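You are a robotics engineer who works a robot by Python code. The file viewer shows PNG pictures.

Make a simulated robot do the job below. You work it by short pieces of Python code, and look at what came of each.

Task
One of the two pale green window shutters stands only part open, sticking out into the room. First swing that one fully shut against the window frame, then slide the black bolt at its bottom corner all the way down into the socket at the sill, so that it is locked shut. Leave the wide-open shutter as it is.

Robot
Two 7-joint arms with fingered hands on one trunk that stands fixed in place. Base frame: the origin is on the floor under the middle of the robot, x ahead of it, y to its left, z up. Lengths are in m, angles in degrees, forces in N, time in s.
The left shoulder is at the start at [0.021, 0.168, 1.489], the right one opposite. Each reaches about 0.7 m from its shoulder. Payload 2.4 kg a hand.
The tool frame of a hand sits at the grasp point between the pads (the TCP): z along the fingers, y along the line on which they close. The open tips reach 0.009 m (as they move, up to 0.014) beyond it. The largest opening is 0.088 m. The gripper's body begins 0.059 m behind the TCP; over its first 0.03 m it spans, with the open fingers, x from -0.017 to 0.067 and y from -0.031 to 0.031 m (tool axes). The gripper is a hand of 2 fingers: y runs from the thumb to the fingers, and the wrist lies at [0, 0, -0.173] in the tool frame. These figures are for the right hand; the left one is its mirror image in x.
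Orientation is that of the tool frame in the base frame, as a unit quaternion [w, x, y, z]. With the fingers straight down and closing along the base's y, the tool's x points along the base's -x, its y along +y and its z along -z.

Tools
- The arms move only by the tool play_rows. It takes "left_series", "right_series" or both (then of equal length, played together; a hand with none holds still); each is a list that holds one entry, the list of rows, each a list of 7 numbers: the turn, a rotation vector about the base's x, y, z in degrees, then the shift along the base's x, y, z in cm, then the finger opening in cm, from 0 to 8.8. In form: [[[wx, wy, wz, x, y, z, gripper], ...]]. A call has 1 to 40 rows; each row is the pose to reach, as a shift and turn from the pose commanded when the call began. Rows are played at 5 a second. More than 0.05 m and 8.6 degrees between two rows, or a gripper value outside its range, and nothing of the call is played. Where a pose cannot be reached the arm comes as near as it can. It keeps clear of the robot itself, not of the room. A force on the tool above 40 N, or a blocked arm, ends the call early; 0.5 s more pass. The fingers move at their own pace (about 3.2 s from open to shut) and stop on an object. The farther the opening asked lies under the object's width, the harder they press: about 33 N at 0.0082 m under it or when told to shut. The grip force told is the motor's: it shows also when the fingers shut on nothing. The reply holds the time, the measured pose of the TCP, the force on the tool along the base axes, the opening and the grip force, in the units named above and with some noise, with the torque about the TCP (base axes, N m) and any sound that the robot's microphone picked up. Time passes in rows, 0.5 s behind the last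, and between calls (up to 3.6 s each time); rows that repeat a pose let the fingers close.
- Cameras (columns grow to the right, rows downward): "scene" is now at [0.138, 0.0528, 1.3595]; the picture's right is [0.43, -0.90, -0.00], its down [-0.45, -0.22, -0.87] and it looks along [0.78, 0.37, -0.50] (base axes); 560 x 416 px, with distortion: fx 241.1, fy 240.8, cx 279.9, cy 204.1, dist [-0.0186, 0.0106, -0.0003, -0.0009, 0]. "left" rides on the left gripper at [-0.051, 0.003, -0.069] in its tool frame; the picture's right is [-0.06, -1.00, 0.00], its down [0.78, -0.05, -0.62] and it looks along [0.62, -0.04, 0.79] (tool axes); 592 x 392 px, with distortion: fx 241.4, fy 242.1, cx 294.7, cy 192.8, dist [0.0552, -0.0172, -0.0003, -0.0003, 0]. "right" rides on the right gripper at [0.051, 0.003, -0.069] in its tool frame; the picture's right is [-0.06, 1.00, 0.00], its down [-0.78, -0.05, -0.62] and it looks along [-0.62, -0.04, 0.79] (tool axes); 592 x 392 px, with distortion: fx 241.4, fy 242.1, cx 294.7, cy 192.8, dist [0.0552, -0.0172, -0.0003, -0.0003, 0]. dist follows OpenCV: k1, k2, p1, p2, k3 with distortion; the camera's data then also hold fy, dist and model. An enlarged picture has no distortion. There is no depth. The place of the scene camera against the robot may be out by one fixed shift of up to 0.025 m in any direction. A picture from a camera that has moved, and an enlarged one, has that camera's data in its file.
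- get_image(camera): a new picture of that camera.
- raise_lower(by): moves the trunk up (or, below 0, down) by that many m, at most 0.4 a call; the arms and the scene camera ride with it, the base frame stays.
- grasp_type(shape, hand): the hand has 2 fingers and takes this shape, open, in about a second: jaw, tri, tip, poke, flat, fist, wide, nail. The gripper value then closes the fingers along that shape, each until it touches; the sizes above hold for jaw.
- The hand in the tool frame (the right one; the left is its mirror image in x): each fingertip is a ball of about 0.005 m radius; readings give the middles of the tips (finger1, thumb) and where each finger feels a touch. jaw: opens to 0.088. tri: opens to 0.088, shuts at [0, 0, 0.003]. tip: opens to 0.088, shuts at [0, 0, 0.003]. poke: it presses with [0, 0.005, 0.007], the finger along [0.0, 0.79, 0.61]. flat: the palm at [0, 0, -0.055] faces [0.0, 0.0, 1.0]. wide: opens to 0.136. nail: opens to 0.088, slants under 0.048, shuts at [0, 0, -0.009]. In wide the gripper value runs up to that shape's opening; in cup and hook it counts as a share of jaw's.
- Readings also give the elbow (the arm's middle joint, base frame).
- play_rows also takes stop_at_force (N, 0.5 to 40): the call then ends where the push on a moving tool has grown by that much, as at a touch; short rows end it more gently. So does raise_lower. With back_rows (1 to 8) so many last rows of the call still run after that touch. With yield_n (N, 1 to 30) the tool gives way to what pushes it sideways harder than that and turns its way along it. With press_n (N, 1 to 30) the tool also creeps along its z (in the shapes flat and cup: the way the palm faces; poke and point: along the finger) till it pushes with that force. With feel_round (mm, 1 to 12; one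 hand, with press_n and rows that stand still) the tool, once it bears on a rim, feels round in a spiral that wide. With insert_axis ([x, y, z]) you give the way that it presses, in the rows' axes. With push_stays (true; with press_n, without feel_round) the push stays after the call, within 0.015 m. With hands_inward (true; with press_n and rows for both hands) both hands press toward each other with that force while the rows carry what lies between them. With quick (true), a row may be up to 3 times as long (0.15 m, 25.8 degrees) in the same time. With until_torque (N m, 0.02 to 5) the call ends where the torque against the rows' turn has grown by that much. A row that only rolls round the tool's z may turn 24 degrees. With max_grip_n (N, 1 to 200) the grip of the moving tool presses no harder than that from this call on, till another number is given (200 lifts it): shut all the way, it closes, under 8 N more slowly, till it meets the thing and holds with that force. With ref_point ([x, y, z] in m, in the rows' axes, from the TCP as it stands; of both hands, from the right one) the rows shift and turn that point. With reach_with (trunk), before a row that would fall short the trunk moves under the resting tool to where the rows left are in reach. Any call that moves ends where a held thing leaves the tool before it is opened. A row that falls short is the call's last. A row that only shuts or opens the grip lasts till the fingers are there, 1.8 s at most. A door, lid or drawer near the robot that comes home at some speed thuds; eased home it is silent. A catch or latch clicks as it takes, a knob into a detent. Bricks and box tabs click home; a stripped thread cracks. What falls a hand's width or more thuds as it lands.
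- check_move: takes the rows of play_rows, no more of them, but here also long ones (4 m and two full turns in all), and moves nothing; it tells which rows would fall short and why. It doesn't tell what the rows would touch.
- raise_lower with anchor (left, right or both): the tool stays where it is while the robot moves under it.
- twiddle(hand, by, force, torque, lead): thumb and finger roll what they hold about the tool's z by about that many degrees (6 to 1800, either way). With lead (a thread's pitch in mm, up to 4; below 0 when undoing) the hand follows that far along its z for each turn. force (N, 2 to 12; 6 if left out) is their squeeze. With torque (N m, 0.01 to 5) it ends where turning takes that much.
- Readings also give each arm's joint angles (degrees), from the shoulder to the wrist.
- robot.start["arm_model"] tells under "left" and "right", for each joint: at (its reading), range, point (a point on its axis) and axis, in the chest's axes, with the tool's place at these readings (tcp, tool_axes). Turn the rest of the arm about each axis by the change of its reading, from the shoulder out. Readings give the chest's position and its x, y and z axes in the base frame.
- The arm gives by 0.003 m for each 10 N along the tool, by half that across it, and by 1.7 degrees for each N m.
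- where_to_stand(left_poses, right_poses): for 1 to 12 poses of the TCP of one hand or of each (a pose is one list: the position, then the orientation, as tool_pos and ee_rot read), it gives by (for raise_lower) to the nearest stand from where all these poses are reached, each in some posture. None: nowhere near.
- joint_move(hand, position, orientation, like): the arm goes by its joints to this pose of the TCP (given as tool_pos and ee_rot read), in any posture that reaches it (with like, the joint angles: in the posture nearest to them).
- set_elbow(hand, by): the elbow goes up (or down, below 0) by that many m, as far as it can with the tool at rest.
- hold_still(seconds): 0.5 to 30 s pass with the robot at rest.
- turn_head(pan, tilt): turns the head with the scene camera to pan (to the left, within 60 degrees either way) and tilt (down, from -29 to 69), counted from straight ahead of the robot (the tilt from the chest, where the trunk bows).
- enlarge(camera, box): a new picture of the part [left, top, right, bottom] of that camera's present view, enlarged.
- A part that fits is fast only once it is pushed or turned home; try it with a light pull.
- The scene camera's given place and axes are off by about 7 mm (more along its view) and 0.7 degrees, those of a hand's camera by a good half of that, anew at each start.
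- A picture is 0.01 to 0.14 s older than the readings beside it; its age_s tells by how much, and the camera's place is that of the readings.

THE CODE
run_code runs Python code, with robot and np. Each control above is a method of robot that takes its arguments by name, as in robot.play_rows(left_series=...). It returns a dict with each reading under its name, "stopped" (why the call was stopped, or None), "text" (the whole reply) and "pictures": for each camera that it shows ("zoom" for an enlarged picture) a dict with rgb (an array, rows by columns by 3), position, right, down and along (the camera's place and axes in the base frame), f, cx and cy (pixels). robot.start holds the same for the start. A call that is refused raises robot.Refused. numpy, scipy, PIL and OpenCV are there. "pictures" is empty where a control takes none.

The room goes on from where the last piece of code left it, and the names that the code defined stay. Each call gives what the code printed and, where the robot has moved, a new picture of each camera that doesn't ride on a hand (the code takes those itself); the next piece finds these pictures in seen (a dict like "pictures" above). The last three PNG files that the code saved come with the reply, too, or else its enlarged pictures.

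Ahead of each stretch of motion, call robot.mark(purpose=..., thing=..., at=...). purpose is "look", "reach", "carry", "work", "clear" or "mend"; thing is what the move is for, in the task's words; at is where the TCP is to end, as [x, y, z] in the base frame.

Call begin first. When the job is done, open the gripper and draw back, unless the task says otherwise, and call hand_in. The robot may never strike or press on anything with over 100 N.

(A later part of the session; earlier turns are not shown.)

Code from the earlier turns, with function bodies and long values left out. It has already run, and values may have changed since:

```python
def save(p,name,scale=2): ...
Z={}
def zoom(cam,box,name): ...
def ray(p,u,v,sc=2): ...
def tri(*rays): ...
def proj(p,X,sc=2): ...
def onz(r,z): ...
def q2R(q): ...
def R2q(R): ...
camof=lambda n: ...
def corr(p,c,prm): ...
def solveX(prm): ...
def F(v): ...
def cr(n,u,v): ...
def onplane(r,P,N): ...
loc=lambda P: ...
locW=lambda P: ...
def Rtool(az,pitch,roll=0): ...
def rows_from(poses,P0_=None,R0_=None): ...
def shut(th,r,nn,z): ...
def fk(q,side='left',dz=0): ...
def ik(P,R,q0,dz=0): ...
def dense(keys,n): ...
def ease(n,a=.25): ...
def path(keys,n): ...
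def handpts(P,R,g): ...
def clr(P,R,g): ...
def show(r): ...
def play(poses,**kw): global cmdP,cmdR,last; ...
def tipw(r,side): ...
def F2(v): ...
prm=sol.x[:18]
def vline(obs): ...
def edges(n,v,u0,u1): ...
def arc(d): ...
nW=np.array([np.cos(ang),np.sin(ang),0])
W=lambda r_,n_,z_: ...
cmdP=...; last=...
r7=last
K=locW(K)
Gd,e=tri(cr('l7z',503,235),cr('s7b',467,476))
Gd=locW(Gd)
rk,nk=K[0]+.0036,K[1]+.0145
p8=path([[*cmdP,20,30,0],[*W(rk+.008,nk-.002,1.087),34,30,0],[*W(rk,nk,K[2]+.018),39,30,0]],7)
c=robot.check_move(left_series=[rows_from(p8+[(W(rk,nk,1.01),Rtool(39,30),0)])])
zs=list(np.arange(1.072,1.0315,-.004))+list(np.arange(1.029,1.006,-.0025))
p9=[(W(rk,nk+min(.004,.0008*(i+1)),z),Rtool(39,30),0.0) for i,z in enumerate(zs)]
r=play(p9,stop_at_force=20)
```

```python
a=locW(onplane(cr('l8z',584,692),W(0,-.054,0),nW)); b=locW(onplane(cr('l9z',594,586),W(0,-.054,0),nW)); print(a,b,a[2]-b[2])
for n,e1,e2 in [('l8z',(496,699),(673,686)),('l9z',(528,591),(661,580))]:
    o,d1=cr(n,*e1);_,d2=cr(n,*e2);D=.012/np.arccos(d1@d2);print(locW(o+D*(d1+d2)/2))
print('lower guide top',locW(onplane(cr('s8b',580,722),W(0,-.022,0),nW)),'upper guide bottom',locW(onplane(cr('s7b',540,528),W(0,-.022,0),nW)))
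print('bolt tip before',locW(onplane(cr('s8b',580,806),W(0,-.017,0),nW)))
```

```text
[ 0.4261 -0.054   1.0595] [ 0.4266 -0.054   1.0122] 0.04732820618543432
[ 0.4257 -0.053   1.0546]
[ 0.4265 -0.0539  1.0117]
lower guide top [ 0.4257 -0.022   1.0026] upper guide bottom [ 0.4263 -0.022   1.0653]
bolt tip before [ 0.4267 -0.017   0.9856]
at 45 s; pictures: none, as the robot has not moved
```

```python
p10=path([[*cmdP,39,30,0],[*W(.432,-.05,1.037),38,30,1.0],[*W(.45,-.12,1.075),30,33,5.5],[*W(.475,-.185,1.10),22,36,8.8]],14)
p10[0]=(p10[0][0],p10[0][1],0.0)
c=robot.check_move(left_series=[rows_from(p10)]);print(c['text'])
if 'every row is in reach' in c['text']:
    robot.mark(purpose='clear',thing='black bolt',at=[float(x) for x in p10[-1][0]])
    r=play(p10)
    zoom('scene',[185,85,280,180],'s10')
    Z['l10']=robot.get_image(camera='left')['pictures']['left'];save(Z['l10'],'l10.png')
```

```text
every row is in reach
left fingertips at the last pose, as now bent (base frame): [[0.422, 0.278, 1.098], [0.423, 0.271, 1.099]]
time: 47.8
left_tool_pos: [0.4195, 0.2756, 1.1005]
left_ee_rot: [0.444, -0.168, 0.876, 0.088]
left_ft_force: [0.0, -0.7, -0.5]
left_moment: [0.02, 0.01, 0.02]
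left_finger_gap: 0.0878
left_grasp_force: 0.0
left_shape: jaw
left_fingertips: [[-0.0005, 0.0496, 0.0045], [0.0007, -0.0509, 0.003]]
left_joint angles: [82.7, 71.9, -97.2, 129.2, -157.4, 76.4, 2.6]
left_elbow: [0.1319, 0.4171, 1.2549]
right_tool_pos: [0.3547, -0.0513, 1.3144]
right_ft_force: [-0.1, -0.3, -0.2]
left joints allow a turn about the tool's z of: [190.0, -180.0]
trunk travel left (down, up): [-0.504, 0.346]
chest position: [0.0103, 0.0009, 1.2751]
chest axes: [[0.9995, 0.0, -0.032], [0.0, 1.0, -0.0009], [0.032, 0.0009, 0.9995]]
head pan, tilt: [25.6, 29.9]
cmd [0.4183 0.2756 1.1   ]
s10 (414, 560, 3) {'position': array([0.1389, 0.0525, 1.146 ]), 'right': array([ 0.4313, -0.9022, -0.0005]), 'down': array([-0.4524, -0.2158, -0.8653]), 'along': array([ 0.7806,  0.3735, -0.5013]), 'f': 1042.4, 'cx': 485.4, 'cy': 517.8, 'age_s': 0.092}
at 48 s; pictures: scene, s10.png, l10.png
```

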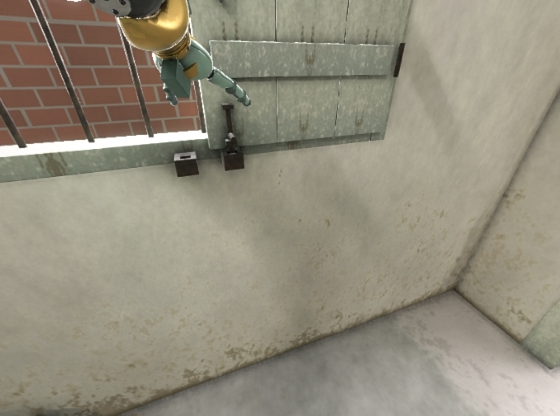

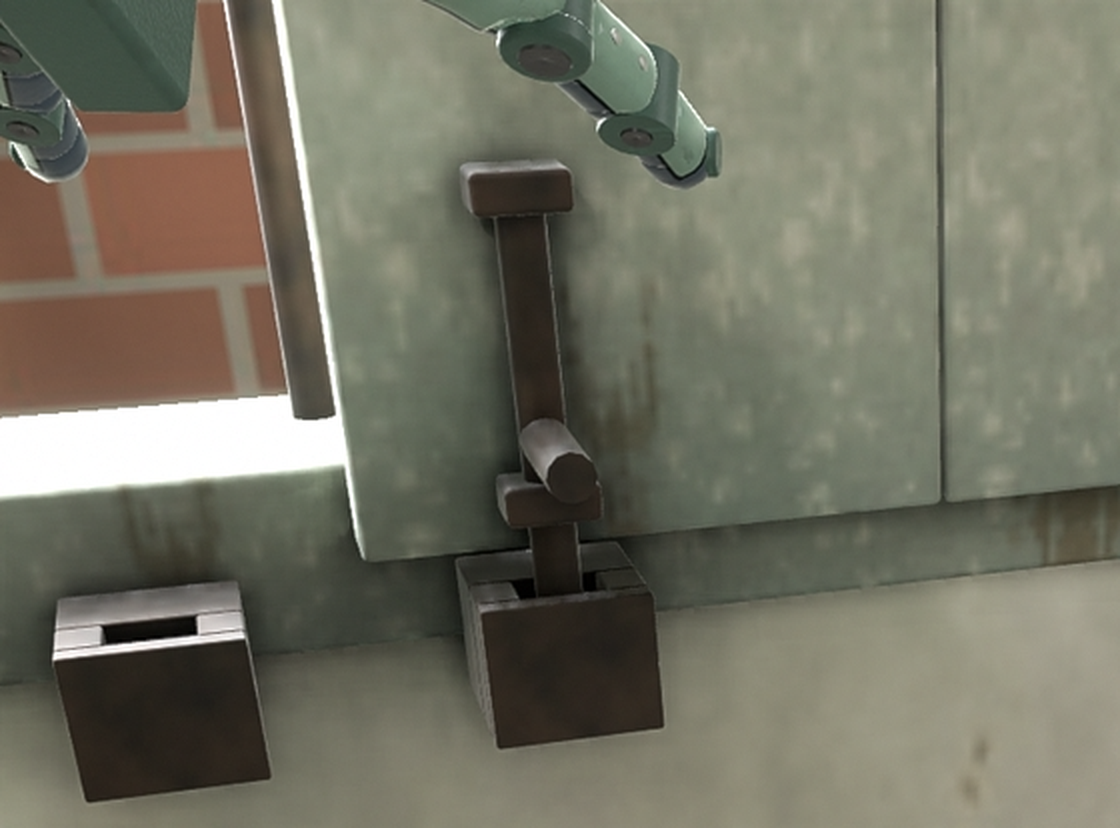

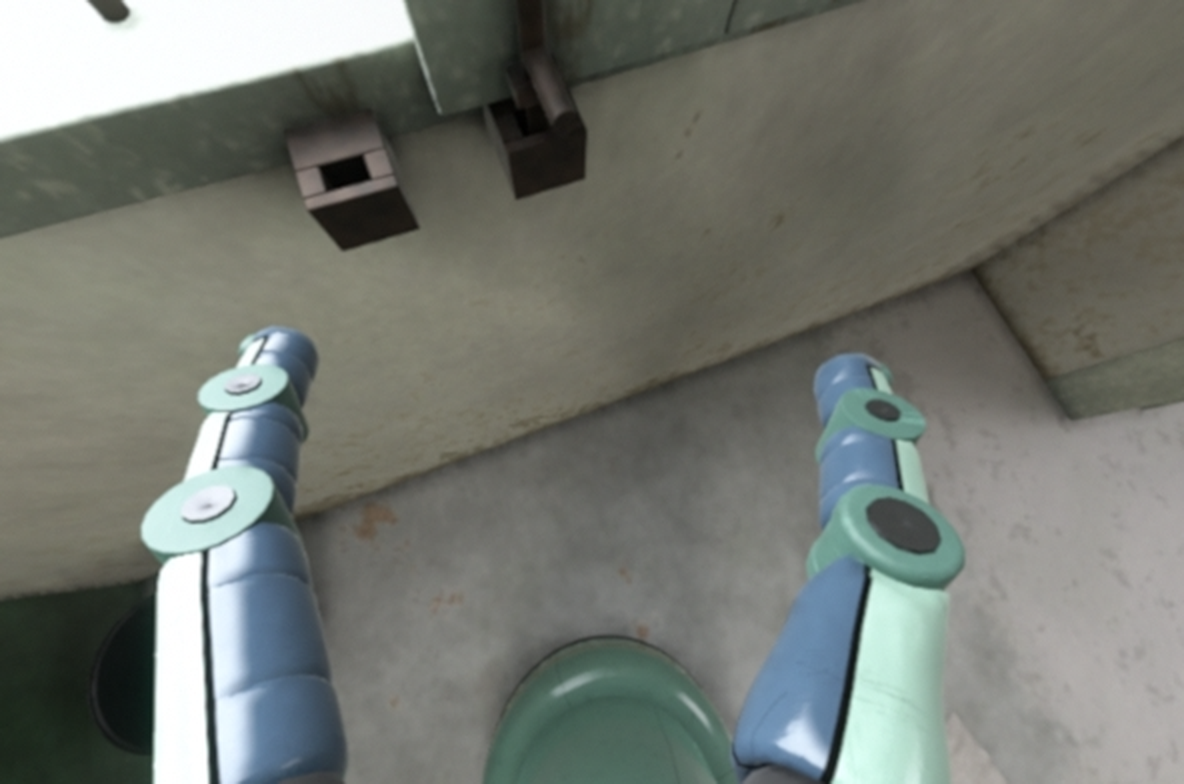

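```python
a=locW(onplane(cr('s7b',578,612),W(0,-.053,0),nW)); b=locW(onplane(cr('s10',572,478),W(0,-.053,0),nW)); print(a,b,'travel',a[2]-b[2])
print(locW(tri(cr('s10',366,562),cr('l10',441,114))[0]))
```

```text
[ 0.4258 -0.053   1.0567] [ 0.4257 -0.053   1.0118] travel 0.044901904982275864
[ 0.4731 -0.0037  0.9824]
at 48 s; pictures: none, as the robot has not moved
```

Request:
hand_in()

```text
Handed in.
```

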